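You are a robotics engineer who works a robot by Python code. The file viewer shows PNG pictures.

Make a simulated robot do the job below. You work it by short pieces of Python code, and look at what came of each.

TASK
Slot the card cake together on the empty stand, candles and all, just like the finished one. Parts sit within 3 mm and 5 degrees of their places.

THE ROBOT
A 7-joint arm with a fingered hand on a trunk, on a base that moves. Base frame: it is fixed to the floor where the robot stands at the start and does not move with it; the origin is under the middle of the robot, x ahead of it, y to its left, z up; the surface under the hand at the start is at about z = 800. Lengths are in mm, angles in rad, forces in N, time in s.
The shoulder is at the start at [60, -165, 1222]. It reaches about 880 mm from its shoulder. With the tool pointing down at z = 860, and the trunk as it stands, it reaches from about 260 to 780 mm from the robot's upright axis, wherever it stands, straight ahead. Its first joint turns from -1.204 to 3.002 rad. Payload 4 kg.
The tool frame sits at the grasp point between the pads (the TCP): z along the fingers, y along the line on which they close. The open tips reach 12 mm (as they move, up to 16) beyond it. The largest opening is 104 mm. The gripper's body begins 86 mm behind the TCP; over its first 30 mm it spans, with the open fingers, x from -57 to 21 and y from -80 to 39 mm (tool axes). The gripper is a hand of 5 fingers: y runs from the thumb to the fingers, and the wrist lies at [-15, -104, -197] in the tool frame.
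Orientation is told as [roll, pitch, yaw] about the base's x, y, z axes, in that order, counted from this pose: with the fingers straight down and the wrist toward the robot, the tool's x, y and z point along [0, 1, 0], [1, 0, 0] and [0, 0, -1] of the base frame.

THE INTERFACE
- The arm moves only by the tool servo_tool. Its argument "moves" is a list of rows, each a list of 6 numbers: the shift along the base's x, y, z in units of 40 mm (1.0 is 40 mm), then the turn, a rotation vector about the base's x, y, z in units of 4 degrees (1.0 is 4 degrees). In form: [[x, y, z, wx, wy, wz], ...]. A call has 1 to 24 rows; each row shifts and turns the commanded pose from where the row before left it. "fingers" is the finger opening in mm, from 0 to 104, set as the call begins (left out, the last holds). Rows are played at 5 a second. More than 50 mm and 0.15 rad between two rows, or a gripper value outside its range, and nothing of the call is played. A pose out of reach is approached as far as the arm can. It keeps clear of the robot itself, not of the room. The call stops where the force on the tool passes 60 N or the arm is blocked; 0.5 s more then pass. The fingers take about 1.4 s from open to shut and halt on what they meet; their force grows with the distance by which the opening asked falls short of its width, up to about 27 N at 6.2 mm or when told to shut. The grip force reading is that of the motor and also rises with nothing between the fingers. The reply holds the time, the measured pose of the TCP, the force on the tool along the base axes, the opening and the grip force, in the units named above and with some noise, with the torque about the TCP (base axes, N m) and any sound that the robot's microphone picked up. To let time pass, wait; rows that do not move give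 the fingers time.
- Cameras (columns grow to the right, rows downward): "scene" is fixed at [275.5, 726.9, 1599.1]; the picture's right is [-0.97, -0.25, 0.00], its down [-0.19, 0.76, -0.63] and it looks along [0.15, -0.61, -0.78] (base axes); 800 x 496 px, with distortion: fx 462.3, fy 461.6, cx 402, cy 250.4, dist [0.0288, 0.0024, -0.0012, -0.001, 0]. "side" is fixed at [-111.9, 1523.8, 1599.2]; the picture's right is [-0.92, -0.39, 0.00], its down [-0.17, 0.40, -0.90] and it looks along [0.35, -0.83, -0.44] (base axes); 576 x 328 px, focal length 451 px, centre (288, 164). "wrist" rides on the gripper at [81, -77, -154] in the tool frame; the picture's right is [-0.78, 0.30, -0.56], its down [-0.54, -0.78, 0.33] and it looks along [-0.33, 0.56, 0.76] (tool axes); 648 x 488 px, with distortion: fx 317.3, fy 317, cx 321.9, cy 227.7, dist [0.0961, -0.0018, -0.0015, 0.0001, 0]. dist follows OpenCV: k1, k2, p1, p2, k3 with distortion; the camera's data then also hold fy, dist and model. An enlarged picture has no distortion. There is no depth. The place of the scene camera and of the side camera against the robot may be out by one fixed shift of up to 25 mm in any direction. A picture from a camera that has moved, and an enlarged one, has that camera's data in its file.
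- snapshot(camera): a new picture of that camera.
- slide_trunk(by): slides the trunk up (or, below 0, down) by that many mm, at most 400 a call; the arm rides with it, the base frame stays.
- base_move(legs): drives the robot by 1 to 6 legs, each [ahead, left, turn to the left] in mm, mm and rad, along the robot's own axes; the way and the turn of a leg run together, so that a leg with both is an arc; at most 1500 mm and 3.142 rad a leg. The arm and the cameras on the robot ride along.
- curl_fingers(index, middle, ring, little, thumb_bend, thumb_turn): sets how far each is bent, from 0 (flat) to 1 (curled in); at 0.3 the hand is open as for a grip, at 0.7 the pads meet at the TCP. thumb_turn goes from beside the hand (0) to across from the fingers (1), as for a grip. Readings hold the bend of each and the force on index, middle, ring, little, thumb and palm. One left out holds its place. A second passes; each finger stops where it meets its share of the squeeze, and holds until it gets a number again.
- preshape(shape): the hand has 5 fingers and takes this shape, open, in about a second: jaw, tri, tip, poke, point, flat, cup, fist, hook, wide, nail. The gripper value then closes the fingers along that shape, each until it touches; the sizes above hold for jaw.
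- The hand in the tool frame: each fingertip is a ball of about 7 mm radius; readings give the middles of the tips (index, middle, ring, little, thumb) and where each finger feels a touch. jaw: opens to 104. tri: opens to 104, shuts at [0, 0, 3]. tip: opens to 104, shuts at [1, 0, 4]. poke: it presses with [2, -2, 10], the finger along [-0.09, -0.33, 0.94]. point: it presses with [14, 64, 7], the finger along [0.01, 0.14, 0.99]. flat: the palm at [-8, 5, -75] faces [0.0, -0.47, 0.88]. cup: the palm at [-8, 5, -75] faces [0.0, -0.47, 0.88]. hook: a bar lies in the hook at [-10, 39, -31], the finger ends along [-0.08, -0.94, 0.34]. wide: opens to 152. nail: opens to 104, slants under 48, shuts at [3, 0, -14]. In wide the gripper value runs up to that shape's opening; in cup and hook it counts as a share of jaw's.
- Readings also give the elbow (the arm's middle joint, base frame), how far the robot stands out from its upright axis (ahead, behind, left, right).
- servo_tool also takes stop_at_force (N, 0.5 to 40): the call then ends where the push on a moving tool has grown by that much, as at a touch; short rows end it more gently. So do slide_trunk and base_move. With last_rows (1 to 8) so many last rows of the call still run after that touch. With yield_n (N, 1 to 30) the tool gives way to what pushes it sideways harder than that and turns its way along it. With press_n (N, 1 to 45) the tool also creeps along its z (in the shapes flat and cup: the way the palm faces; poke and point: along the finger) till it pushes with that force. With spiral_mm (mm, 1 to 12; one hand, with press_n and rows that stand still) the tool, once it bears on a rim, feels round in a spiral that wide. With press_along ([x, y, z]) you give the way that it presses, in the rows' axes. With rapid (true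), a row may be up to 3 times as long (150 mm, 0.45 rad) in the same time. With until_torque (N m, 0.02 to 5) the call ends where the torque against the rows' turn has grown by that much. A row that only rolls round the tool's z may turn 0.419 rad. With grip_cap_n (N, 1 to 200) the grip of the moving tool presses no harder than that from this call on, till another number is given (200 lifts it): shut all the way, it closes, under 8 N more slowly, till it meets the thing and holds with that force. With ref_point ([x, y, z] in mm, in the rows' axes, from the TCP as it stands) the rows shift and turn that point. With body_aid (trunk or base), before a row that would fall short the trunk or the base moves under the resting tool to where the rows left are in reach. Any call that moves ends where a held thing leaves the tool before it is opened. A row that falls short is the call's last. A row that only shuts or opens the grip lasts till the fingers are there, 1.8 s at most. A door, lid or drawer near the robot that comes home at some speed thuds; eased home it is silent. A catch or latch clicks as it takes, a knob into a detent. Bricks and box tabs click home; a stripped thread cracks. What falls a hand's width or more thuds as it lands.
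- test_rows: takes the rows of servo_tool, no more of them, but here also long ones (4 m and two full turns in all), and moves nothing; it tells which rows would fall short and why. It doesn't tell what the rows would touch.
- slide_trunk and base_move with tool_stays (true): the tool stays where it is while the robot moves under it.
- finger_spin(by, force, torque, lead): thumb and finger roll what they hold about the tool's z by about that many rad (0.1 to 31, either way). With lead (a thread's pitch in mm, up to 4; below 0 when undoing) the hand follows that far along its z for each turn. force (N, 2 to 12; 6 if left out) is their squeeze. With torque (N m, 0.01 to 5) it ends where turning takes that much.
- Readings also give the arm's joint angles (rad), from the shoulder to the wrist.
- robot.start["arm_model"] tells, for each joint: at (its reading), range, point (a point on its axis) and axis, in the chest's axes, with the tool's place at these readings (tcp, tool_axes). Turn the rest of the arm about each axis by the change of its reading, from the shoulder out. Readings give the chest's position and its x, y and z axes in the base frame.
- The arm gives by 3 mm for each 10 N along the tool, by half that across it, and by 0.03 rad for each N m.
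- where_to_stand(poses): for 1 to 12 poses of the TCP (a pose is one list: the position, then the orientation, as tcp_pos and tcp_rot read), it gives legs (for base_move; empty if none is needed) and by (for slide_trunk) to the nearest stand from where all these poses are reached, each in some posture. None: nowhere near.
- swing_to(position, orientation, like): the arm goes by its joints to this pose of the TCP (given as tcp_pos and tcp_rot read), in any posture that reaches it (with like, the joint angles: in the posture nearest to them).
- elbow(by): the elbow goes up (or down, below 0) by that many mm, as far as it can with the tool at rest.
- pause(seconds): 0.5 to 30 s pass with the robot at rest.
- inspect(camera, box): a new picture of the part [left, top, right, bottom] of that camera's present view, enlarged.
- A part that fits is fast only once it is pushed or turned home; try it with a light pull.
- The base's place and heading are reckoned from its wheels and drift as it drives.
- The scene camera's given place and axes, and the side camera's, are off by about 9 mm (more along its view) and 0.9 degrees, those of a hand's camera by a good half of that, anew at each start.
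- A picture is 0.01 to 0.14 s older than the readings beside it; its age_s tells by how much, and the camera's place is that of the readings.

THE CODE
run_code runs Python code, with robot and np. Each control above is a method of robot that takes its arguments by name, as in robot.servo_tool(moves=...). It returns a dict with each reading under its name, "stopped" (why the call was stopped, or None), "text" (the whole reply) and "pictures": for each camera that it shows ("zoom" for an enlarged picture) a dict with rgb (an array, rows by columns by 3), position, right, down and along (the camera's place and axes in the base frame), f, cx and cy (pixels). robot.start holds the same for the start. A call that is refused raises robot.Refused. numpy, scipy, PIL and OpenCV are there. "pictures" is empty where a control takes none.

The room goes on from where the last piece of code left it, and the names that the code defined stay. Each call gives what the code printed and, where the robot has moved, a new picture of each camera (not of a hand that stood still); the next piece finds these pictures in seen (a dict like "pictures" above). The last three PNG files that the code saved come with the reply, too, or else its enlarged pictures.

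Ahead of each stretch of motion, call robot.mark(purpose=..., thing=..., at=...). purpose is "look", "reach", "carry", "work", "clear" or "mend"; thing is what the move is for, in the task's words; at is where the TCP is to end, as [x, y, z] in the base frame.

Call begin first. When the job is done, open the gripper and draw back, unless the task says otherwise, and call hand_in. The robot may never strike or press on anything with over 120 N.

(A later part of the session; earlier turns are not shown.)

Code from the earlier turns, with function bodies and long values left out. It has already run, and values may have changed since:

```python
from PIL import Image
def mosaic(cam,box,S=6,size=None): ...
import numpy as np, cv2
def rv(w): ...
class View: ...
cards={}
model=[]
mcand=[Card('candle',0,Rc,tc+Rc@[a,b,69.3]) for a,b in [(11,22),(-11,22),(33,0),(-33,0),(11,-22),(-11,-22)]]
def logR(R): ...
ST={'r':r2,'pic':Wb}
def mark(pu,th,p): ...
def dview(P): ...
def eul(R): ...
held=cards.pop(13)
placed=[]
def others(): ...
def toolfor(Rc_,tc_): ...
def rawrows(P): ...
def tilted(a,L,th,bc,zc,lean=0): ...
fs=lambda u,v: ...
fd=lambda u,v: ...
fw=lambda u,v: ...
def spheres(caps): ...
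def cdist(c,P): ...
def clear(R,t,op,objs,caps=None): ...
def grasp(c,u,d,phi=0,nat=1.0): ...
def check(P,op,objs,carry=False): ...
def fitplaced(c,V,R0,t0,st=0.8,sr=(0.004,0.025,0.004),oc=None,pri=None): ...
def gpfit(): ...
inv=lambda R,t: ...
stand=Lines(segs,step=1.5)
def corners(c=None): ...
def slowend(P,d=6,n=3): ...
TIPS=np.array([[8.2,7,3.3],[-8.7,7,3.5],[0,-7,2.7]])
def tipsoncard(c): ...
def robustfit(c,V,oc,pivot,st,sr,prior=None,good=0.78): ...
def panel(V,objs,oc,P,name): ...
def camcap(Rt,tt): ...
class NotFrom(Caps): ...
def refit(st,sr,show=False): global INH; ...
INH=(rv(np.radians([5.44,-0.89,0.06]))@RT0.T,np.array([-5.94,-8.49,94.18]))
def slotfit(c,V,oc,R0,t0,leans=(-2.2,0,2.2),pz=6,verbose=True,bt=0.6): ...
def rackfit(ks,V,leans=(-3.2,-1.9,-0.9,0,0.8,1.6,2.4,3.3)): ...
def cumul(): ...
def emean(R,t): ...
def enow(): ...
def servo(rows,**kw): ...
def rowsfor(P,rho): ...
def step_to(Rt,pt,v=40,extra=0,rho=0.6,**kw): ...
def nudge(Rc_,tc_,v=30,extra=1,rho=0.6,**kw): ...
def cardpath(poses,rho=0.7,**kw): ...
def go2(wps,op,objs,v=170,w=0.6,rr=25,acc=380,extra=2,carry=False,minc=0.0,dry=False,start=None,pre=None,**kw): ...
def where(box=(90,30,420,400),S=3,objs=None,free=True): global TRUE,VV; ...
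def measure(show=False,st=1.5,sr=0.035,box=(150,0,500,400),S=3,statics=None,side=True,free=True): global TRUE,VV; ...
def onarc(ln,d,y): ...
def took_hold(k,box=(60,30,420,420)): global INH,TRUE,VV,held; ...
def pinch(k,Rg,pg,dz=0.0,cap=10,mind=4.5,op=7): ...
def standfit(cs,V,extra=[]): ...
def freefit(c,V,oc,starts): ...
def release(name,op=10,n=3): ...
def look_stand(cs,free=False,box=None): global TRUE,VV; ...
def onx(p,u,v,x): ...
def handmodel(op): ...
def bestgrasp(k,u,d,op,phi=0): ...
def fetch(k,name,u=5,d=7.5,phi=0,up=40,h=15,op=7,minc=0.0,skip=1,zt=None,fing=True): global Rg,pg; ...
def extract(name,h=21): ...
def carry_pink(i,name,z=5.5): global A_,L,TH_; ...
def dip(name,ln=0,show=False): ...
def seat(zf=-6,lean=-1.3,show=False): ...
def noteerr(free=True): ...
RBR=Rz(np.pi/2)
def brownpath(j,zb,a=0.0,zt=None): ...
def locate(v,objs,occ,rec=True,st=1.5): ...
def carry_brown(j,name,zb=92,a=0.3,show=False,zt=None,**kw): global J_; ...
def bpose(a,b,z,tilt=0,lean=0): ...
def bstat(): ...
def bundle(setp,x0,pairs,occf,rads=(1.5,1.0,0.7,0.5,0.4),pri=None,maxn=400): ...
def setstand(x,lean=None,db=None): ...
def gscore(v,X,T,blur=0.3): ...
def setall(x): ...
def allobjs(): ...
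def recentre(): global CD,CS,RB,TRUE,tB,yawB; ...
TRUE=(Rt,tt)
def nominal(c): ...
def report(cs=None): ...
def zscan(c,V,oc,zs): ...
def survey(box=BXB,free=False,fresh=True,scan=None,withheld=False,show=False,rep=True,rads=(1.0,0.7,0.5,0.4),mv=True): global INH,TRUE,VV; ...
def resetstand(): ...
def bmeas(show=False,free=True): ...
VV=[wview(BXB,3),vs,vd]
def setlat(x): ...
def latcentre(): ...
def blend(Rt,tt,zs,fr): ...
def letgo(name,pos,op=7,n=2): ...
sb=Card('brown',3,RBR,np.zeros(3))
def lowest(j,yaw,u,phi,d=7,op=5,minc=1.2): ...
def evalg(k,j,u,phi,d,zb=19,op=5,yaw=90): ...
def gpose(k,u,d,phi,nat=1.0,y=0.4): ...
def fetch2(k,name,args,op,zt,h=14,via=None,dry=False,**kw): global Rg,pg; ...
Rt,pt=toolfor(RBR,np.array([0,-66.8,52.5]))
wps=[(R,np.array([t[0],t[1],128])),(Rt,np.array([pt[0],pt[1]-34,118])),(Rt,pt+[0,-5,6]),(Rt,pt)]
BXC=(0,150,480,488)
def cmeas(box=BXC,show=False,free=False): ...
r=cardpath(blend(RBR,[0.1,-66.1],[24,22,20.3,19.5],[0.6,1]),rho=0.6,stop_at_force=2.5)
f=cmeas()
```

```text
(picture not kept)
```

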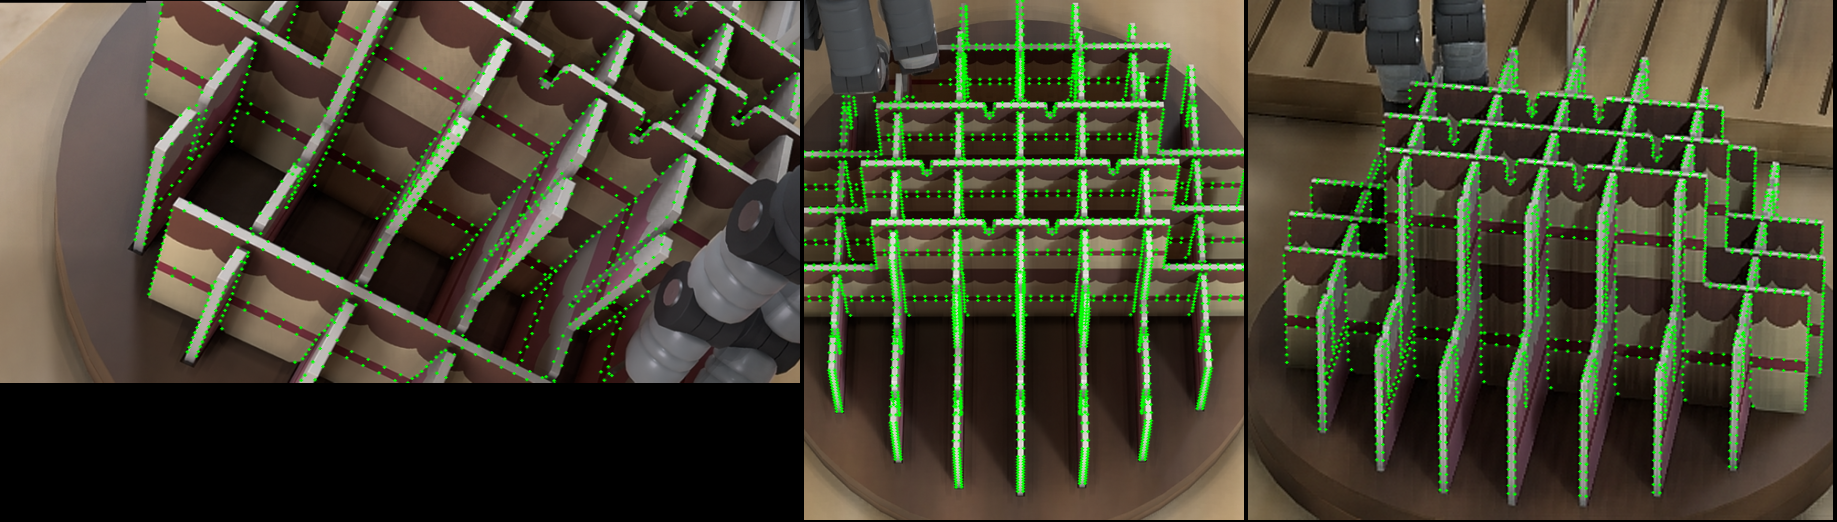

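```python
resetstand();sb.R=RBR
def ev3(u,phi,d):
    sb.t=np.array([0,66,20.]);R,t=grasp(sb,u,d,phi);T=(TIPS@R.T+t-sb.t)@sb.R-[0,0,45]
    rel=clear(R,t,5,placed);des=min(clear(R,t+[0,0,z],0,placed)[0] for z in (0,4,9,15,22,30))
    return 'end %.1f depth %.1f..%.1f'%(58.2-np.abs(T[:,1]).max(),-T[:,2].max(),-T[:,2].min()),rel,des
for u in (-45,-46.5):
    for phi,d in ((18,8.2),(22,8.7),(26,9.2),(30,9.7),(35,10.2)): print(u,phi,ev3(u,phi,d))
for u,phi in ((35,0),(36,0),(37,5),(38,10),(-36,-5),(-37,-10),(-38,-15)): print(u,phi,ev3(u,phi,7))
```

```text
-45 18 ('end 4.9 depth 5.2..10.6', (-0.9, 'th2', ('pink', 2, [44.0, 0.0])), -0.3)
-45 22 ('end 5.1 depth 5.1..11.7', (0.4, 'th2', ('pink', 2, [44.0, 0.0])), 1.2)
-45 26 ('end 5.3 depth 5.1..12.7', (1.5, 'th2', ('pink', 2, [44.0, 0.0])), 2.4)
-45 30 ('end 5.6 depth 5.1..13.8', (2.4, 'th3', ('pink', 2, [44.0, 0.0])), 2.6)
-45 35 ('end 5.9 depth 5.1..14.9', (1.5, 'mid3', ('pink', 2, [44.0, 0.0])), 1.7)
-46.5 18 ('end 3.4 depth 5.2..10.6', (0.5, 'th2', ('pink', 2, [44.0, 0.0])), 1.1)
-46.5 22 ('end 3.6 depth 5.1..11.7', (1.8, 'th2', ('pink', 2, [44.0, 0.0])), 2.5)
-46.5 26 ('end 3.8 depth 5.1..12.7', (2.7, 'th2', ('pink', 2, [44.0, 0.0])), 3.5)
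-46.5 30 ('end 4.1 depth 5.1..13.8', (2.5, 'th3', ('pink', 2, [44.0, 0.0])), 2.9)
-46.5 35 ('end 4.4 depth 5.1..14.9', (2.1, 'th3', ('pink', 2, [44.0, 0.0])), 2.5)
35 0 ('end 14.9 depth 6.5..7.2', (-0.7, 'th2', ('pink', 2, [-44.0, -0.0])), -0.5)
36 0 ('end 13.9 depth 6.5..7.2', (-1.7, 'th2', ('pink', 2, [-44.0, -0.0])), -1.5)
37 5 ('end 13.0 depth 5.8..7.4', (-0.4, 'th2', ('pink', 2, [-44.0, -0.0])), -0.1)
38 10 ('end 12.2 depth 5.1..8.2', (0.8, 'th2', ('pink', 2, [-44.0, -0.0])), 0.9)
-36 -5 ('end 13.6 depth 5.9..7.2', (0.2, 'th2', ('pink', 2, [44.0, 0.0])), 0.4)
-37 -10 ('end 12.7 depth 5.2..7.9', (0.4, 'th2', ('pink', 1, [22.0, 0.0])), 0.4)
-38 -15 ('end 11.9 depth 4.5..8.7', (-1.1, 'th2', ('pink', 1, [22.0, 0.0])), -1.1)
at 238 s; pictures: none, as the robot has not moved
```

```python
A12=(-46.5,9.4,26,1.0,0.4)
Rg,pg=gpose(12,*A12);sb.t=np.array([0,66,20.]);Rp,pp=grasp(sb,-46.5,9.4,26)
R,t=TRUE
P=[TRUE,(R,t+[0,-10,50]),(Rg,pg+[0,10,80]),(Rg,pg),(Rg,pg+[0,0,120]),(Rp,pp+[0,5,90]),(Rp,pp)]
r=robot.test_rows(moves=rawrows(P));print(r['text'][:600])
P=fetch2(12,'short brown card',A12,6,112,dry=True);print([check(P[i:i+2],6,others())[0] for i in range(len(P)-1)])
```

```text
every row is in reach
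fingertips at the last pose, as now bent (base frame): [[360.0, 492.0, 879.0], [375.0, 496.0, 871.0], [420.0, 485.0, 917.0], [433.0, 485.0, 919.0], [374.0, 474.0, 874.0]]
rows 21 clear (0.9, 'mid3', ('brown', 3, [-50.0, -268.0]), [-52.0, -316.0, 38.0]) aim [ -51.54 -316.02   37.85] [25.83 -5.54 -2.15]
[5.7, 6.7, 15.1, 33.3, 45.8, 53.6, 63.2, 75.2, 69.9, 59.4, 46.2, 37.8, 36.5, 38.1, 40.7, 44.0, 48.0, 38.4, 15.8, 3.3, 0.9]
at 238 s; pictures: scene, wrist, side
```

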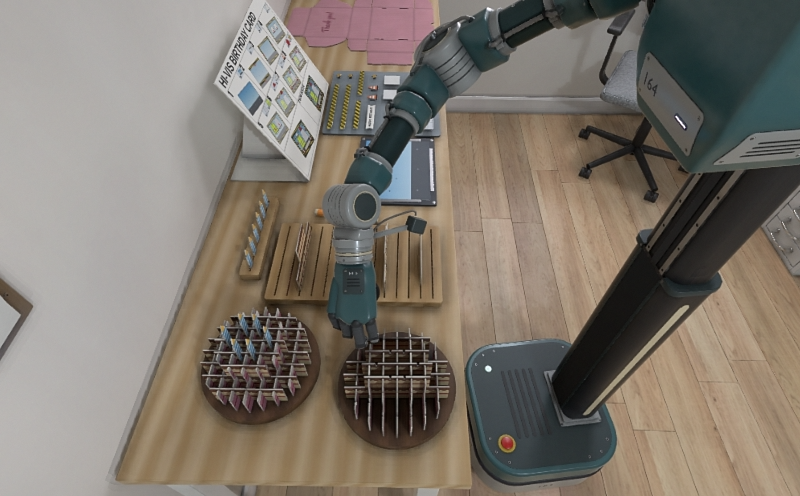

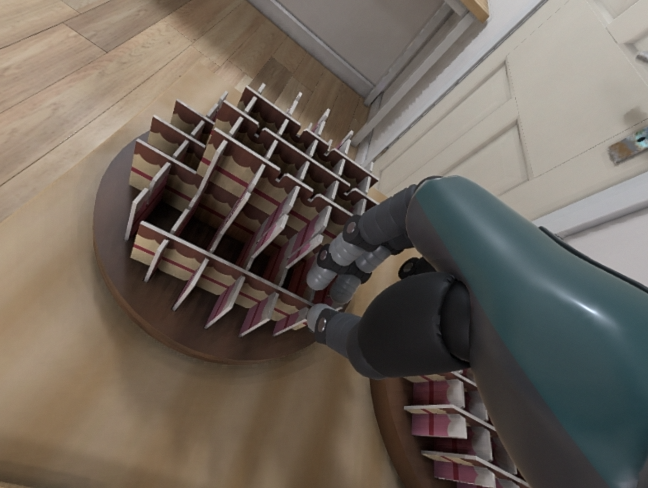

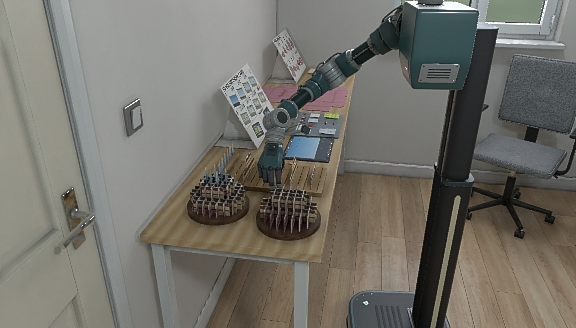

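```python
R,t=TRUE
fetch2(12,'short brown card',A12,6,0,h=20,via=[(R,t+[0,-18,45])])
```

```text
rows 21 clear (3.3, 'mid3', ('brown', 3, [-50.0, -268.0]), [-52.0, -316.0, 44.0]) aim [ -51.54 -316.02   43.85] [25.83 -5.54 -2.15]
tcpW [ -53.06 -317.42   45.07] rot [26.05 -5.65 -2.08] F [-0.22 -0.05 -0.4 ] T [-0.   -0.01 -0.02] w 5.4 gf 0.0 stop None t 242.9
cam shift [1.16 0.14 0.5 ] [-0.1   0.09  0.01] inl 0.74 1592 sig [0.07 0.16 0.2 ]
true [ -52.18 -317.57   45.45] [25.95 -5.56 -2.09]
n [-0.65 -1.55  1.61  0.11 -0.03  0.06] 0.0
err [-0.64 -1.55  1.61] [ 0.11 -0.03  0.06] [ 10.2   9.6 -10.8]
brown 3 fit 0.93 t [ 0.12 -0.04 -0.1 ] rot [ 0.   -0.11 -0.03] top 0.03
at 243 s; pictures: scene, wrist, side, t1.png
```

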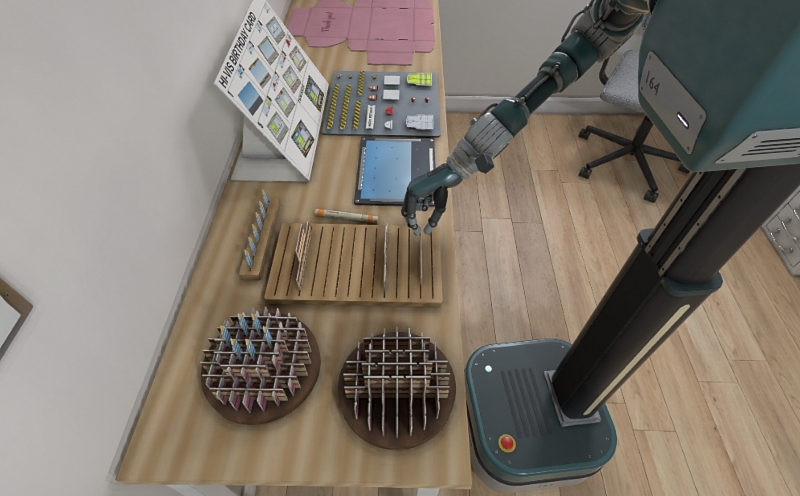

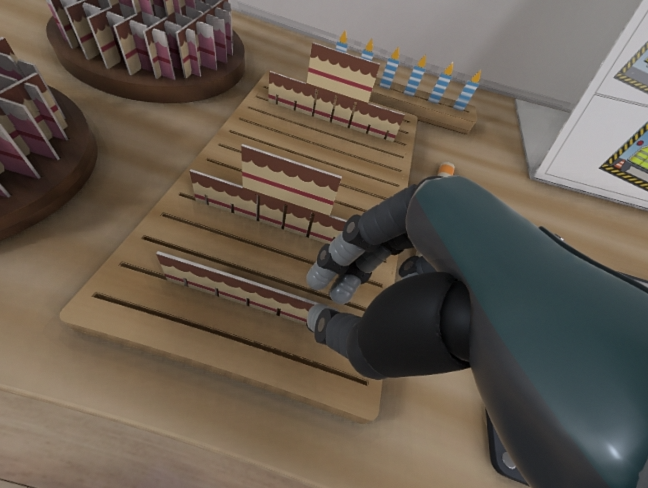

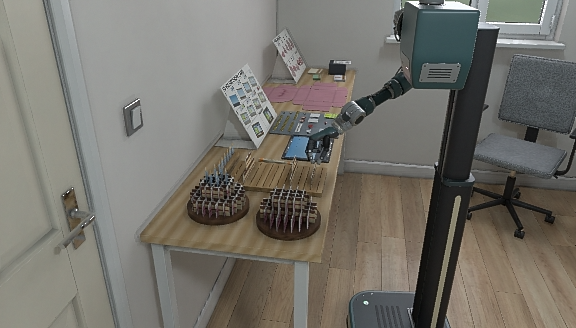

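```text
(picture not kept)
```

```python
VC1=View(mosaic('wrist',[310,15,500,145],S=6),VV[0].R.copy(),VV[0].t.copy())
def pinch2(k,Rg,pg,op,mind=4.0,end=2.3,rho=0.5):
    c=cards[k];r=step_to(Rg,pg,v=35,extra=0,stop_at_force=4,rho=rho);where(free=False);T=tipsoncard(c);print('err',TRUE[1]-pg,'tips',T.ravel())
    if T[:,2].max()>-mind or (c.i==3 and np.abs(T[:,1]).max()>58.2-end): print('NOT GOOD');return False
    r=servo([[0]*6]*3,fingers=0,grip_cap_n=10);print(r['fingertips'][:2],r['fingertips'][4],r['finger forces']);took_hold(k);return True
ok=pinch2(12,Rg,pg,6);print(ok)
```

```text
step [  0.69   1.52 -21.63] [-0.11  0.03 -0.06]
tcpW [ -51.98 -317.74   23.78] rot [25.98 -5.72 -2.01] F [ 0.17 -0.15 -0.6 ] T [ 0.01 -0.03  0.04] w 5.4 gf 0.2 stop None t 244.4
cam shift [ 1.22 -0.05 -0.43] [-0.03  0.17 -0.03] inl 0.72 1540 sig [0.05 0.14 0.18]
true [ -51.24 -317.93   23.12] [25.95 -5.56 -2.08]
n [-0.02 -2.47 -0.08  0.15 -0.05  0.1 ] 0.0
err [ 0.24 -1.88 -0.71] tips [  6.79 -41.16  -6.03   6.97 -56.25 -13.63  -7.13 -48.35 -10.29]
NOT GOOD
False
at 244 s; pictures: scene, wrist, side, t0.png
```

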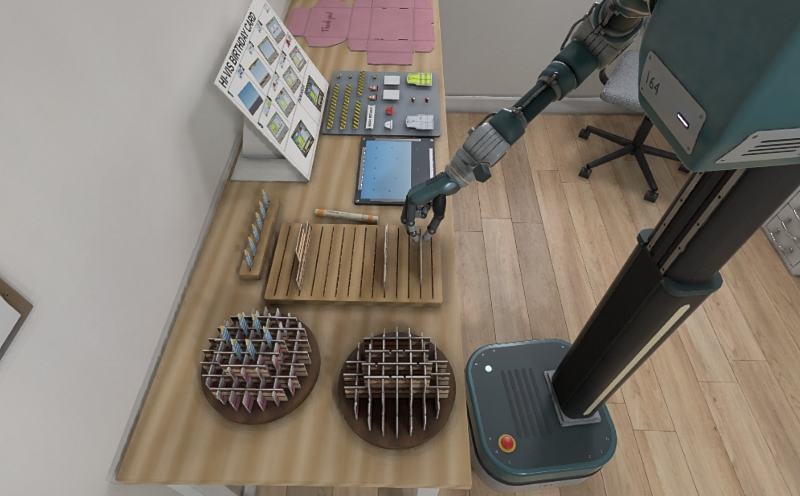

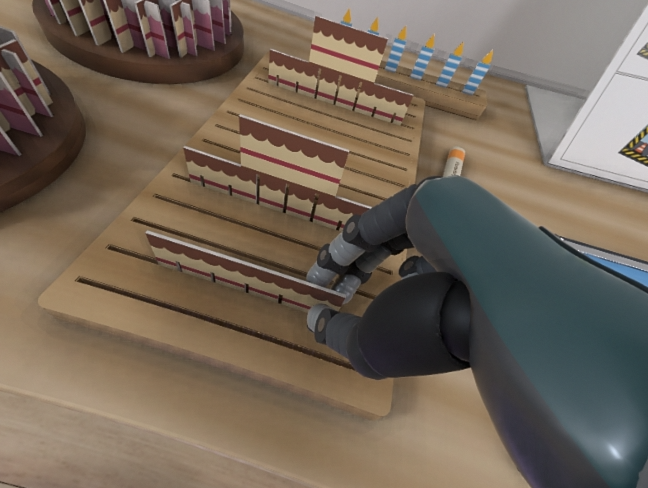

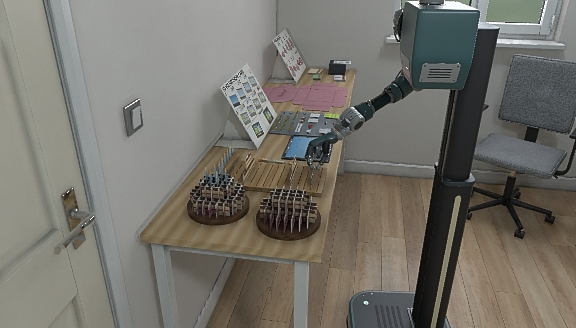

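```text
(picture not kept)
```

```python
R,t=TRUE
r=servo(rawrows([TRUE,(R,t+[0,1.5,0])])+[[0]*6])
r=servo([[0]*6]*3,fingers=0,grip_cap_n=10);print(r['fingertips'][:2],r['fingertips'][4],r['finger forces']);took_hold(12)
```

```text
tcpW [ -50.48 -316.15   21.88] rot [25.96 -5.55 -2.01] F [-0.02 -0.1   0.7 ] T [ 0.   -0.03 -0.01] w 5.4 gf 0.1 stop None t 244.9
tcpW [ -50.32 -316.36   21.93] rot [25.94 -5.58 -2.02] F [-0.78 -0.22  0.  ] T [ 0.01 -0.01  0.02] w 0.1 gf 9.7 stop None t 246.4
[[8.9, 4.6, 3.4], [-9.4, 5.1, 3.6]] [-0.2, -6.8, 2.7] [5.1, 4.4, 0.1, 0.0, 9.3, 0.0]
cam shift [0.25 0.15 1.65] [ 0.02  0.18 -0.03] inl 0.74 1382 sig [0.08 0.16 0.17]
n [ 0.63 -2.24  0.11  0.16  0.1   0.12] 0.0
0.93 true [ -50.6  -316.19   23.31] card [ -49.67 -269.17  -13.55] [-0.45 -1.57 -1.46] in hand [26.1  -4.77 53.54] [  3.53 -26.44  -1.03]
tips [  8.49 -38.71  -7.43   8.45 -53.75 -15.13  -5.54 -45.88 -11.32]
at 246 s; pictures: scene, wrist, side, t0.png
```

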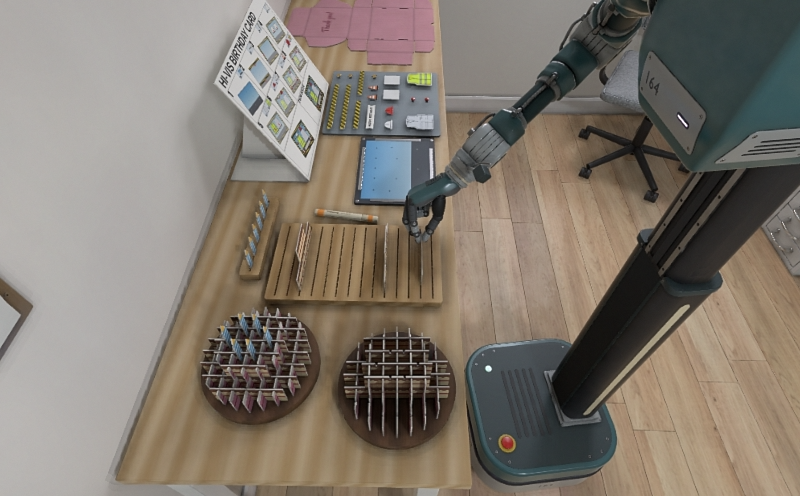

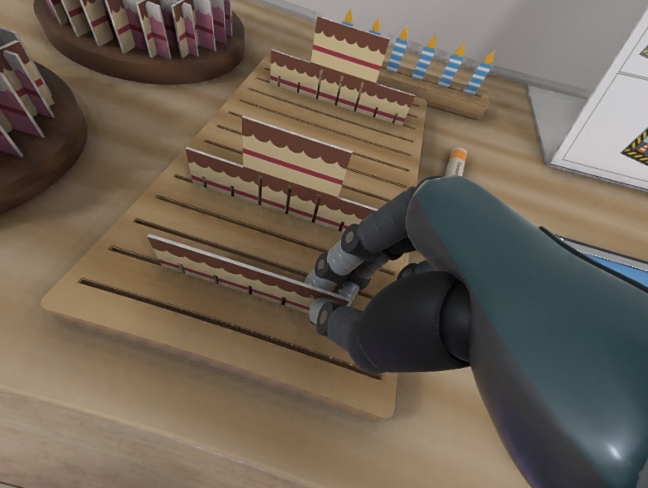

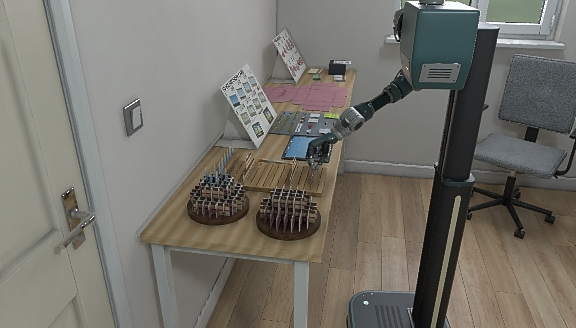

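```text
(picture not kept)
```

```python
ok=extract('short brown card');print(ok)
for z in (52,44,36,28,21): print(z,clear(*toolfor(*bpose(0,66,z)),0,placed),clear(*toolfor(*bpose(0,66,z)),5,placed)[:2])
Rt,pt=toolfor(RBR,np.array([0,67.5,53]));R,t=TRUE
wps=[(R,np.array([t[0],t[1]+4,120])),(rv(logR(Rt@R.T)*0.6)@R,np.array([10,-120,150.])),(Rt,np.array([pt[0],pt[1]+6,148])),(Rt,pt)]
P=go2(wps,0,others(),rr=[25,60,16],carry=True,v=185,w=0.72,acc=320,dry=True)
print([check(P[i:i+2],0,others(),True)[0] for i in range(len(P)-1)])
```

```text
tcpW [ -49.84 -315.96   44.58] rot [25.91 -5.66 -2.07] F [-0.24 -0.14 -0.5 ] T [-0.01  0.    0.  ] w 0.1 gf 10.5 stop None t 247.9
[4.9, 4.5, 0.0, 0.0, 9.4, 0.1]
cam shift [ 1.41 -0.    0.2 ] [0.08 0.3  0.04] inl 0.7 1399 sig [0.12 0.17 0.32]
n [ 0.97 -1.73  0.11  0.19  0.15  0.12] 0.0
fit 0.82 [(192, 233, 0.029), (166, 202, 0.067)] sig [0.06 0.08 0.1 ]
card [ -50.03 -269.28    7.83] [-1.08 -0.61 -0.59] in hand [25.66 -6.33 52.78] [  4.61 -27.07  -1.7 ] true [ -49.29 -315.67   44.31]
[  8.94 -38.6   -8.11   8.79 -53.55 -15.99  -5.14 -45.51 -12.3 ]
True
52 (12.8, 'th3', ('pink', 2, [44.0, 0.0])) (11.0, 'th3')
44 (7.2, 'th2', ('pink', 2, [44.0, 0.0])) (5.9, 'th2')
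36 (4.8, 'th2', ('pink', 2, [44.0, 0.0])) (3.7, 'th2')
28 (4.3, 'th2', ('pink', 2, [44.0, 0.0])) (3.5, 'th2')
21 (1.4, 'th3', ('pink', 2, [44.0, 0.0])) (1.2, 'th3')
rows 23 clear (9.5, 'card', ('pink', 1, [22.0, 0.0]), [47.0, 69.0, 89.0]) aim [47.07 69.1  88.59] [24.74 17.54 86.43]
[43.1, 44.3, 49.1, 60.2, 62.2, 58.1, 53.4, 52.1, 56.8, 66.4, 61.1, 50.8, 37.3, 29.1, 28.7, 28.5, 28.3, 28.2, 28.0, 15.8, 12.2, 11.0, 9.5]
at 248 s; pictures: scene, wrist, side, t1.png
```

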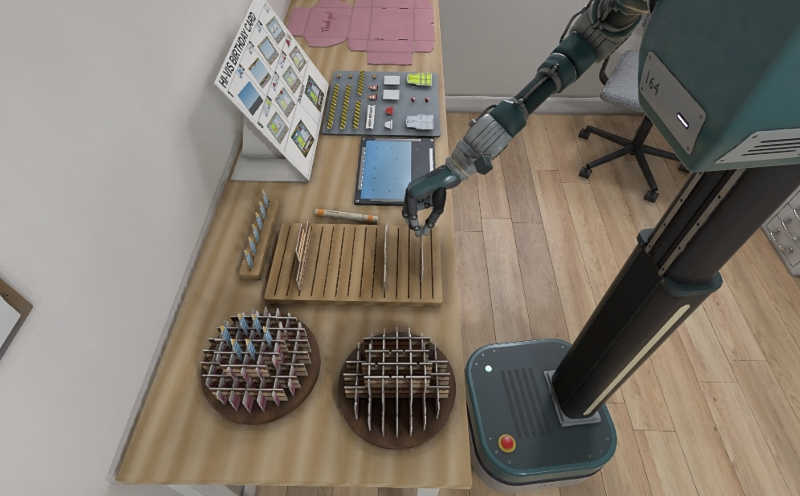

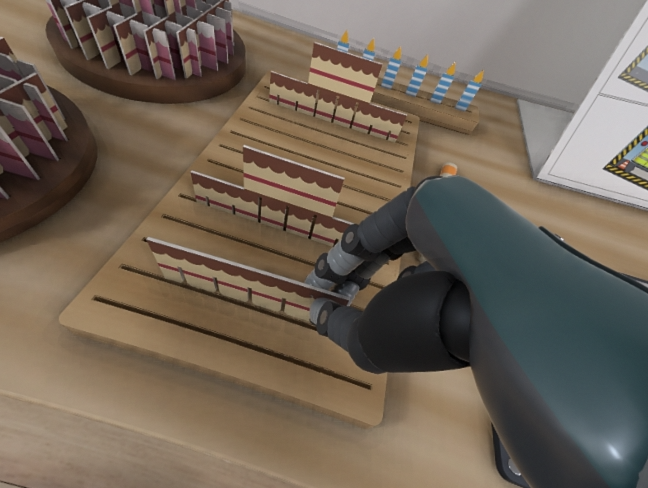

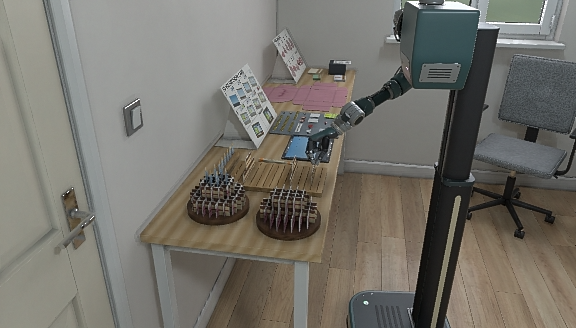

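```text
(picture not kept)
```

```python
wps=[(R,np.array([t[0],t[1]+4,115])),(rv(logR(Rt@R.T)*0.6)@R,np.array([10,-120,146.])),(Rt,np.array([pt[0],pt[1]+8,143])),(Rt,pt)]
mark('carry','short brown card',pt-[0,0,32])
r=go2(wps,0,others(),rr=[25,60,16],carry=True,v=190,w=0.74,acc=330,extra=3,minc=3);print(r['finger forces'],[l for l in r['text'].split('\n') if 'reach' in l or 'short' in l])
BXD=(40,190,520,488)
measure(box=BXD,st=1.5,sr=0.03,show=True,statics=[stand]+model+placed);bstat()
```

```text
rows 22 clear (9.5, 'card', ('pink', 1, [22.0, 0.0]), [47.0, 69.0, 89.0]) aim [47.07 69.1  88.59] [24.74 17.54 86.43]
tcpW [47.13 68.43 87.42] rot [24.31 17.64 86.28] F [ 0.27  0.24 -0.6 ] T [-0.   -0.02  0.03] w 0.1 gf 10.9 stop None t 253.6
[4.2, 4.8, 0.0, 0.0, 9.1, 0.1] []
cam shift [ 1.27 -0.97  0.47] [-0.01  0.17 -0.05] inl 0.7 1875 sig [0.11 0.11 0.08]
n [ 0.91 -1.7  -0.73 -0.38 -0.03 -0.16] 0.0
fit 0.93 [(212, 228, 0.035), (206, 216, 0.048), (245, 271, 0.125)] sig [0.05 0.05 0.05]
card [ 0.82 65.25 50.91] [-0.08  0.96 91.06] in hand [25.14 -6.88 53.98] [  5.47 -27.1   -2.77] true [47.98 67.42 87.85]
corners [59.02 66.33 50.99] [-57.38  64.17  50.84] L 58.21
[4.2, 4.8, 0.0, 0.0, 9.1, 0.1] [  8.17 -38.94  -6.73   7.78 -53.88 -14.63  -6.01 -45.54 -11.07] (13.0, 'th3')
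at 254 s; pictures: scene, wrist, side
```

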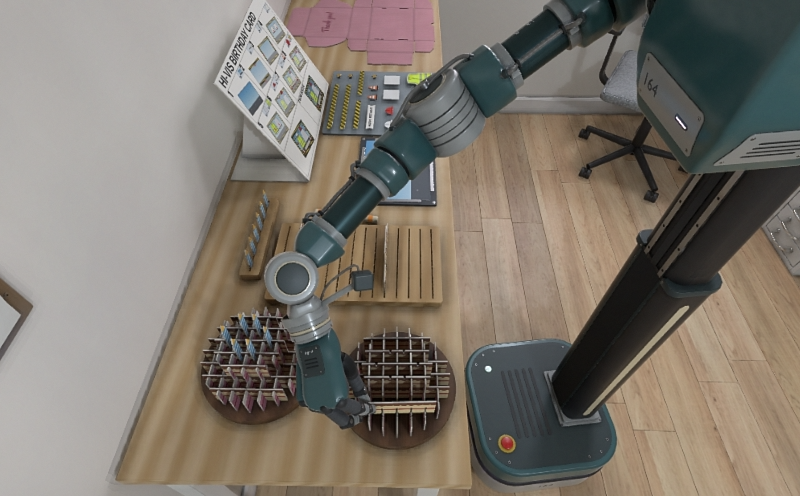

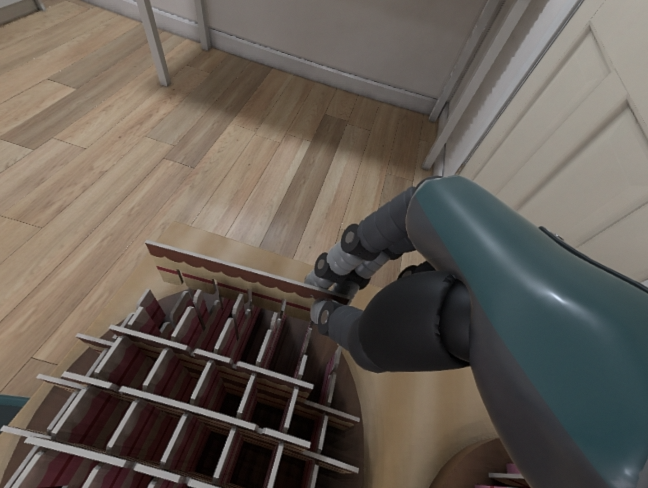

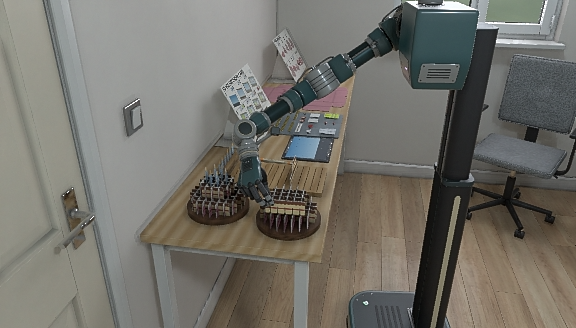

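```python
print(clear(*toolfor(*bpose(0,66,20)),5,model+mcand),clear(*toolfor(*bpose(0,66,20.5)),5,placed))
r=cardpath(blend(RBR,[0,66],[49.5,46.5,43.5,40,36,32,28,25.5],[0.6,1]),rho=0.6,stop_at_force=2.5);cmeas(BXD)
```

```text
(60.4, 'palm', ('candle', 0, [207.0, -41.0])) (1.8, 'th3', ('pink', 2, [44.0, 0.0]))
total [ -0.74  -0.74 -25.46] [ 0.96  0.09 -1.06]
tcpW [45.17 66.98 64.37] rot [25.58 16.72 85.51] F [-0.17 -0.27 -0.8 ] T [-0.04  0.02  0.  ] w 0.1 gf 9.9 stop None t 255.5
cam shift [ 2.81  0.75 -0.89] [-0.15  0.46  0.01] inl 0.63 1561 sig [0.12 0.11 0.09]
n [-0.32  0.03  0.52 -0.03  0.48  0.09] 0.0
fit 0.88 [(122, 153, 0.031), (139, 155, 0.059), (194, 210, 0.115)] sig [0.08 0.06 0.06]
card [ 0.07 56.54 26.82] [-0.7  10.54 96.16] in hand [ 24.09 -16.76  52.35] [ 17.3  -28.75  -6.25] true [46.61 67.28 63.16]
corners [57.92 62.91 27.52] [-57.79  50.16  26.13] L 58.21
[4.2, 2.8, 0.1, 0.0, 7.0, 0.0] [  6.86 -40.45  -5.75   6.43 -55.09 -14.17  -6.86 -45.4  -12.86] (3.3, 'th2')
at 256 s; pictures: scene, wrist, side, t1.png
```

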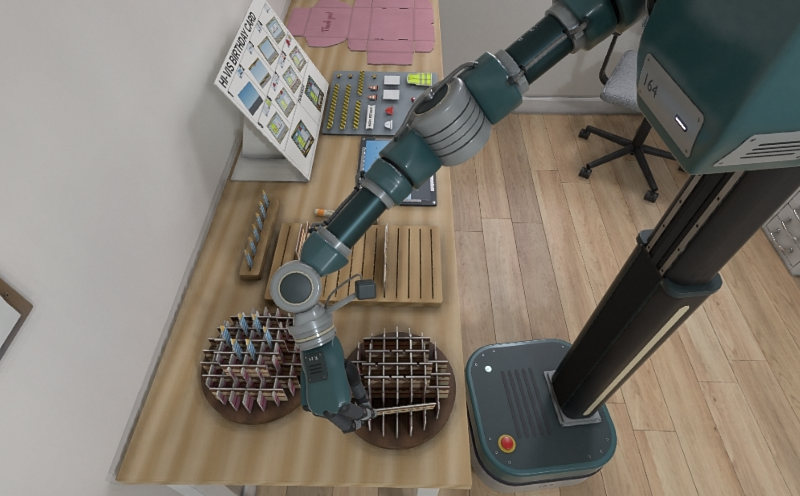

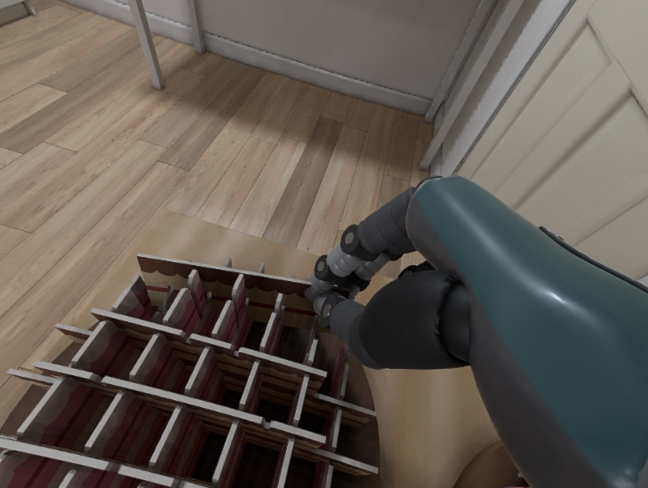

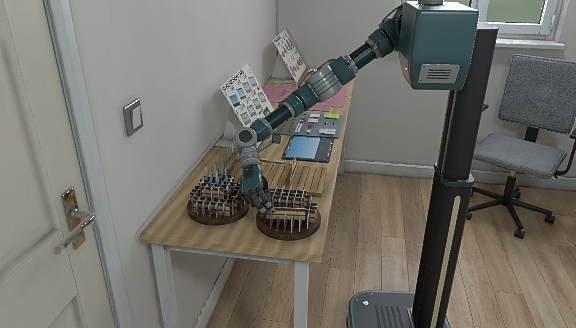

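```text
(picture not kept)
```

```python
print(ST['r']['text'])
Image.fromarray(VV[0].p['rgb']).save('w67.png')
Image.fromarray(VV[1].p['rgb']).resize((1400,int(1400*VV[1].p['rgb'].shape[0]/VV[1].p['rgb'].shape[1])),Image.LANCZOS).save('s67.png');Image.fromarray(VV[2].p['rgb']).resize((1152,656),Image.LANCZOS).save('d67.png')
T=np.array(ST['r']['fingertips'])[[0,1,4]]@TRUE[0].T+TRUE[1];print((T-held.t)@held.R-[0,0,45])
```

```text
clock: 255.5
tcp_pos: [371.1, 487.8, 882.3]
tcp_rot: [0.479, -0.083, 1.753]
contact_force: [-0.1, -0.3, -0.8]
ft_torque: [-0.04, 0.01, 0.0]
width: 0.1
grip_force: 9.9
shape: tri
bend: [0.71, 0.71, 1.0, 1.0, 0.72, 1.0]
finger forces: [4.2, 2.8, 0.1, 0.0, 7.0, 0.0]
fingertips: [[8.2, 3.9, 4.1], [-9.8, 3.8, 3.5], [-24.9, -3.6, -64.9], [-35.2, -5.9, -71.3], [-0.5, -1.3, 1.4]]
touch: [[9.4, 1.2, 3.0], [-8.8, 2.2, 2.0], -, -, [-0.8, -0.5, 2.7]]
joint angles: [0.958, -0.145, -1.374, 0.471, 1.981, -1.063, -1.038]
elbow: [323.5, 152.1, 1181.9]
joints allow a turn about the tool's z of: [2.094, 0.0]
trunk travel left (down, up): [-865.0, 45.0]
robot x, y, heading: [-26.2, 125.5, 0.348]
stands out: [625.0, 240.0, 244.0, 240.0]
chest position: [-18.2, 127.4, 1368.2]
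chest axes: [[0.9393, 0.3432, -0.003], [-0.3432, 0.9393, 0.0003], [0.0029, 0.0008, 1.0]]
[[  4.17 -39.53  -7.22]
 [  3.36 -55.49 -15.54]
 [ -1.87 -47.44 -10.56]]
at 256 s; pictures: w67.png, s67.png, d67.png
```

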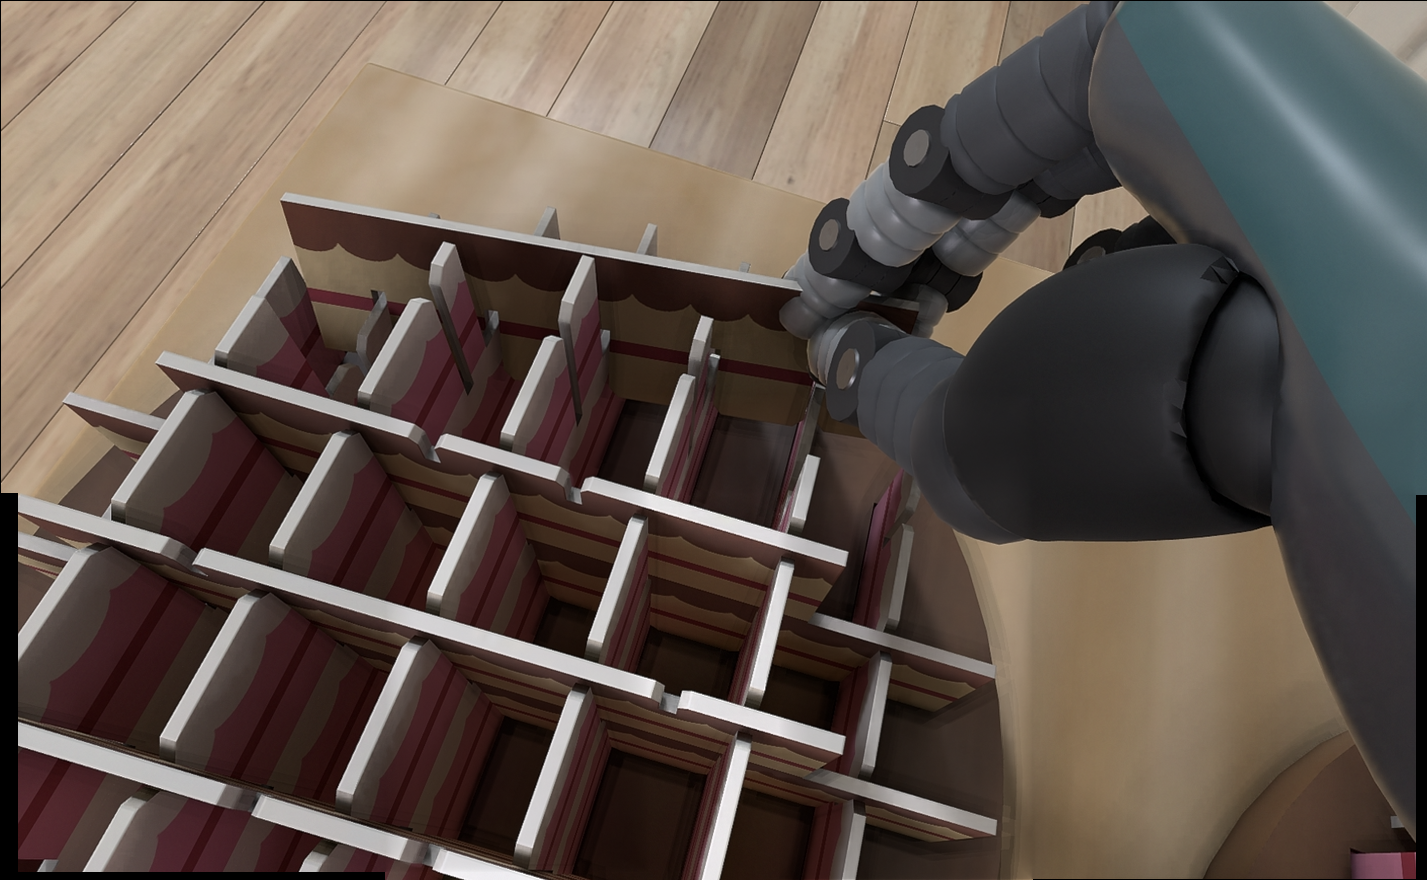

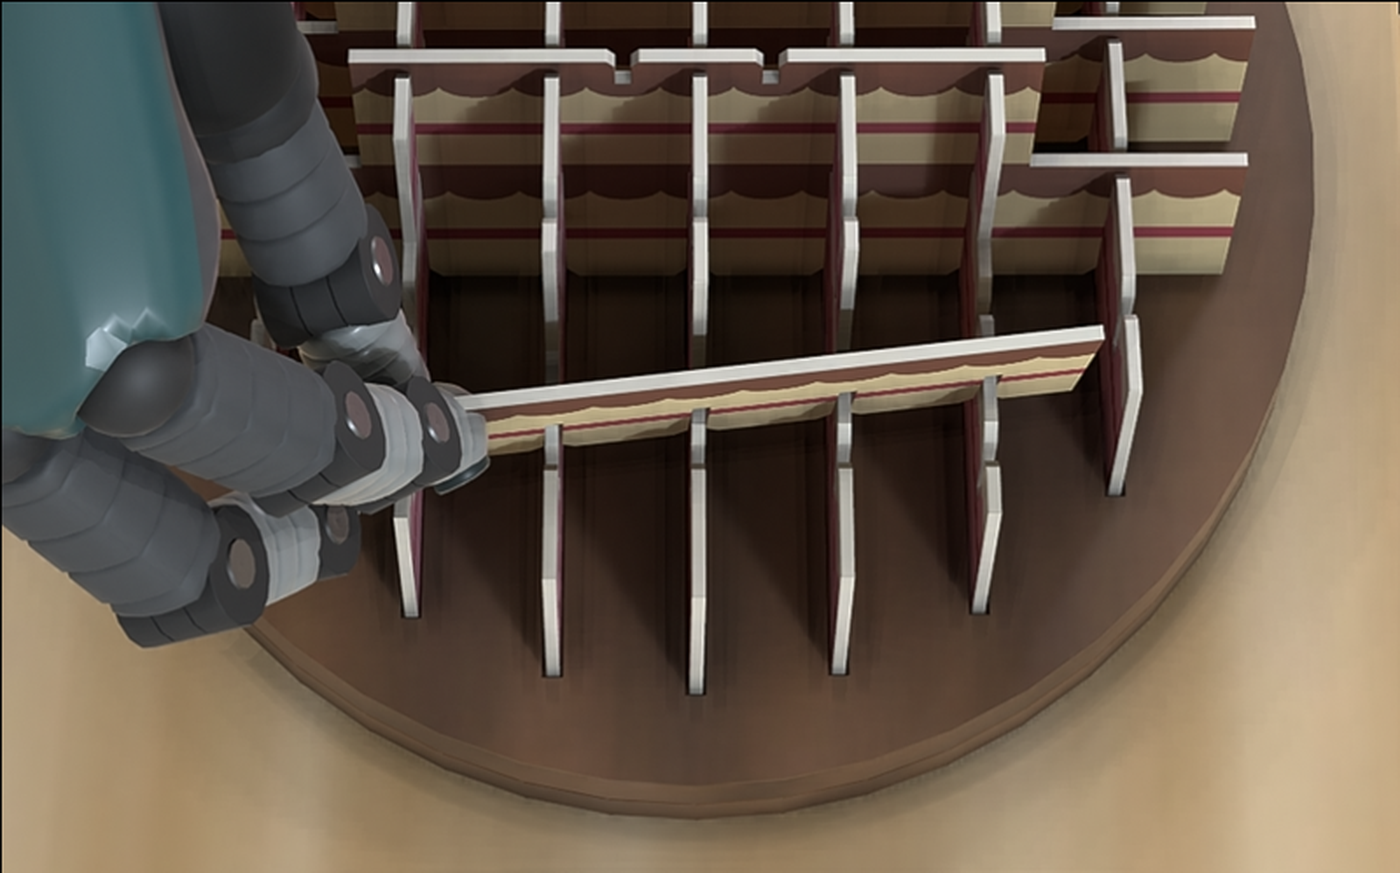

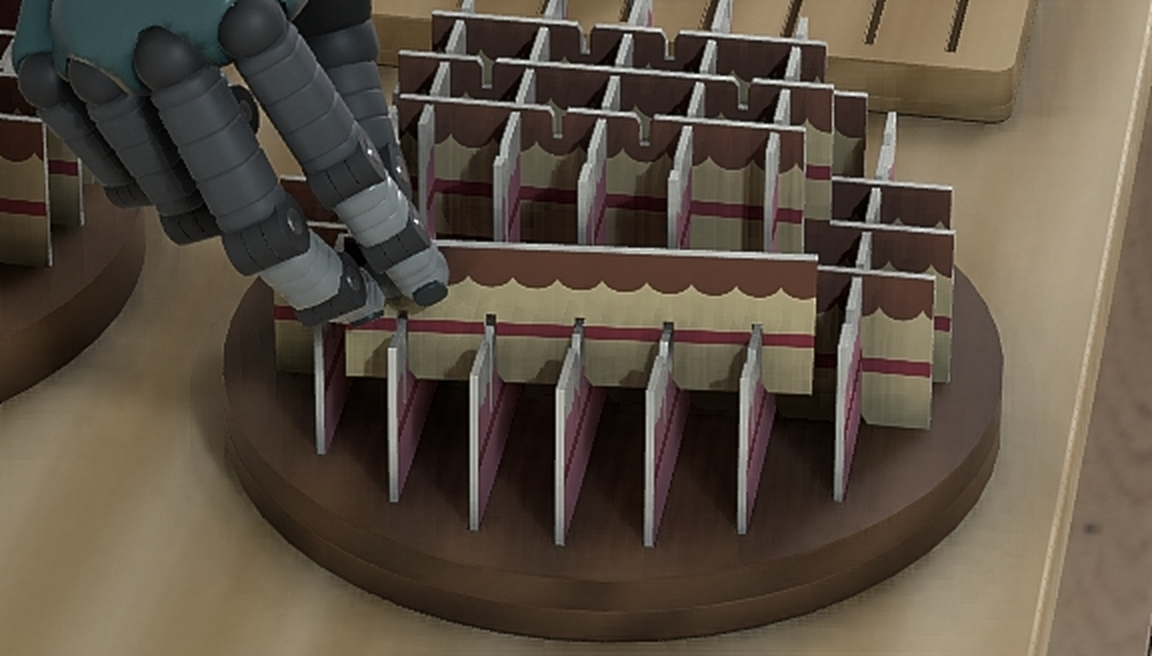

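```python
mark('mend','short brown card',TRUE[1])
r=servo([[0]*6]*3,fingers=0,grip_cap_n=4);print(np.array(r['fingertips'])[[0,1,4]].ravel(),r['finger forces'])
INH0=INH
f=measure(box=BXD,st=3,sr=0.06,show=True,statics=[stand]+model+placed,free=False);bstat()
```

```text
tcpW [45.9 66.8 64.3] rot [25.57 16.79 85.48] F [ 0.49  0.7  -0.2 ] T [-0.03  0.01  0.04] w 0.1 gf 4.4 stop None t 256.7
[ 7.9  2.6  3.8 -9.8  3.8  3.5 -1.3 -3.3  1.9] [0.8, 1.3, 0.0, 0.0, 2.1, 0.1]
cam shift [ 2.47  0.77 -1.03] [-0.13  0.45  0.07] inl 0.63 1484 sig [0.12 0.11 0.09]
n [ 0.04 -0.07  0.35 -0.06  0.51  0.13] 0.0
fit 0.81 [(103, 138, 0.054), (171, 191, 0.073), (173, 221, 0.228)] sig [0.08 0.06 0.07]
card [-0.01 58.42 24.95] [-1.44  6.36 95.68] in hand [ 23.71 -14.91  54.28] [ 13.01 -29.23  -6.81] true [46.97 67.19 62.99]
corners [57.88 64.34 26.4 ] [-57.89  52.5   23.5 ] L 58.21
[0.8, 1.3, 0.0, 0.0, 2.1, 0.1] [  7.88 -41.08  -5.39   6.98 -55.63 -13.94  -6.28 -46.11 -11.54] (3.6, 'th2')
at 257 s; pictures: scene, wrist, side
```

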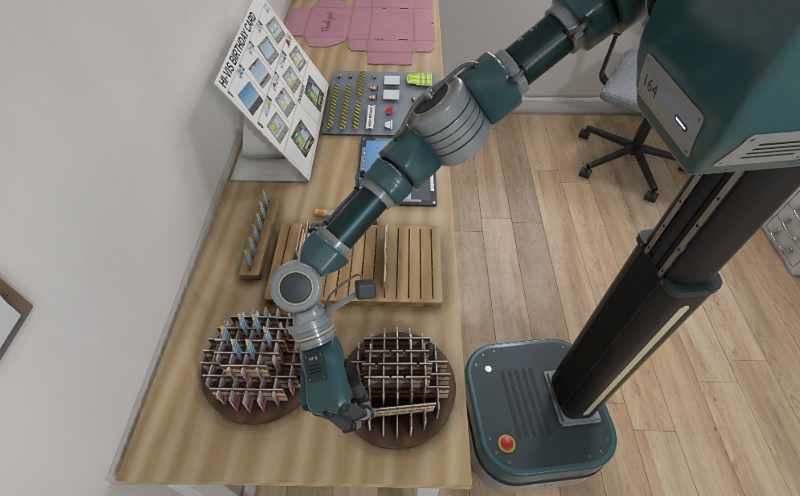

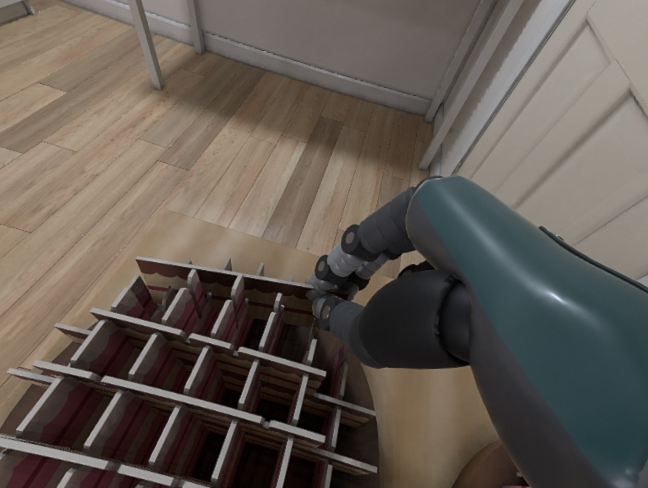

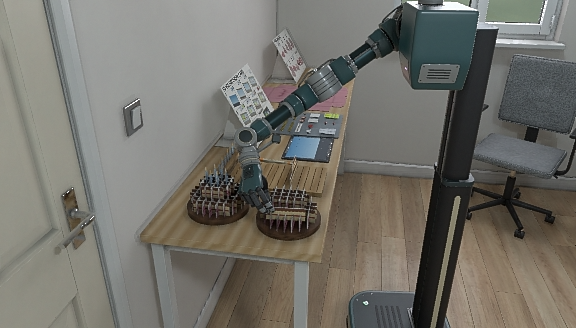

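```python
def slotline(c=None):
    c=c or held;print('slot tops',[np.round(c.R@[0,u,22.5]+c.t,1).tolist() for u in (-44,0,44)])
slotline()
Rc_=bpose(0,0,0,tilt=0.6,lean=4.0)[0];tc_=np.array([0,66,47.3])-Rc_@[0,0,22.5]
print(tc_,toolfor(Rc_,tc_)[1]-TRUE[1],clear(*toolfor(Rc_,tc_),0,placed),clear(*toolfor(Rc_,tc_-[0,0,5]),5,placed))
R0_,t0_=held.R,held.t
r=cardpath([(rv(logR(Rc_@R0_.T)*f)@R0_,t0_*(1-f)+tc_*f) for f in (0.3,0.7,1,1)],rho=1.0)
f=measure(box=BXD,st=2,sr=0.04,show=False,statics=[stand]+model+placed,free=False);bstat();slotline();print(np.array(r['fingertips'])[[0,1,4]].ravel())
```

```text
slot tops [[42.9, 65.3, 48.4], [-0.8, 60.8, 47.3], [-44.6, 56.4, 46.2]]
[-0.24 64.43 24.86] [ 1.74 -0.34 -1.67] (2.5, 'th2', ('pink', 2, [44.0, 0.0])) (0.6, 'th3', ('pink', 2, [44.0, 0.0]))
total [ 1.74 -0.34 -1.67] [ 2.26  2.15 -5.82]
tcpW [48.68 66.76 60.22] rot [29.2  15.53 79.61] F [0.22 0.46 0.  ] T [-0.    0.02  0.03] w 0.1 gf 4.2 stop None t 257.8
cam shift [-0.74 -1.03  0.62] [ 0.03 -0.16  0.06] inl 0.64 1365 sig [0.11 0.12 0.09]
n [-0.37 -1.1  -0.05 -0.3  -0.06 -0.04] 0.0
fit 0.91 [(149, 159, 0.025), (180, 198, 0.051), (182, 205, 0.136)] sig [0.06 0.06 0.06]
card [ 0.56 64.86 22.54] [-0.93  4.66 88.16] in hand [ 22.41 -13.49  55.4 ] [ 12.96 -30.26  -5.18] true [48.3  65.82 60.92]
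corners [58.73 63.07 23.48] [-57.61  66.65  21.6 ] L 58.21
[0.9, 1.2, 0.0, 0.1, 2.0, 0.1] [  7.17 -40.64  -4.58   6.75 -55.08 -13.35  -6.79 -45.98 -10.92] (1.4, 'th2')
slot tops [[44.2, 65.3, 45.7], [0.3, 66.7, 45.0], [-43.7, 68.0, 44.2]]
[ 8.7  4.3  4.2 -9.8  3.8  3.5 -1.3 -3.3  1.9]
at 258 s; pictures: scene, wrist, side, t1.png
```

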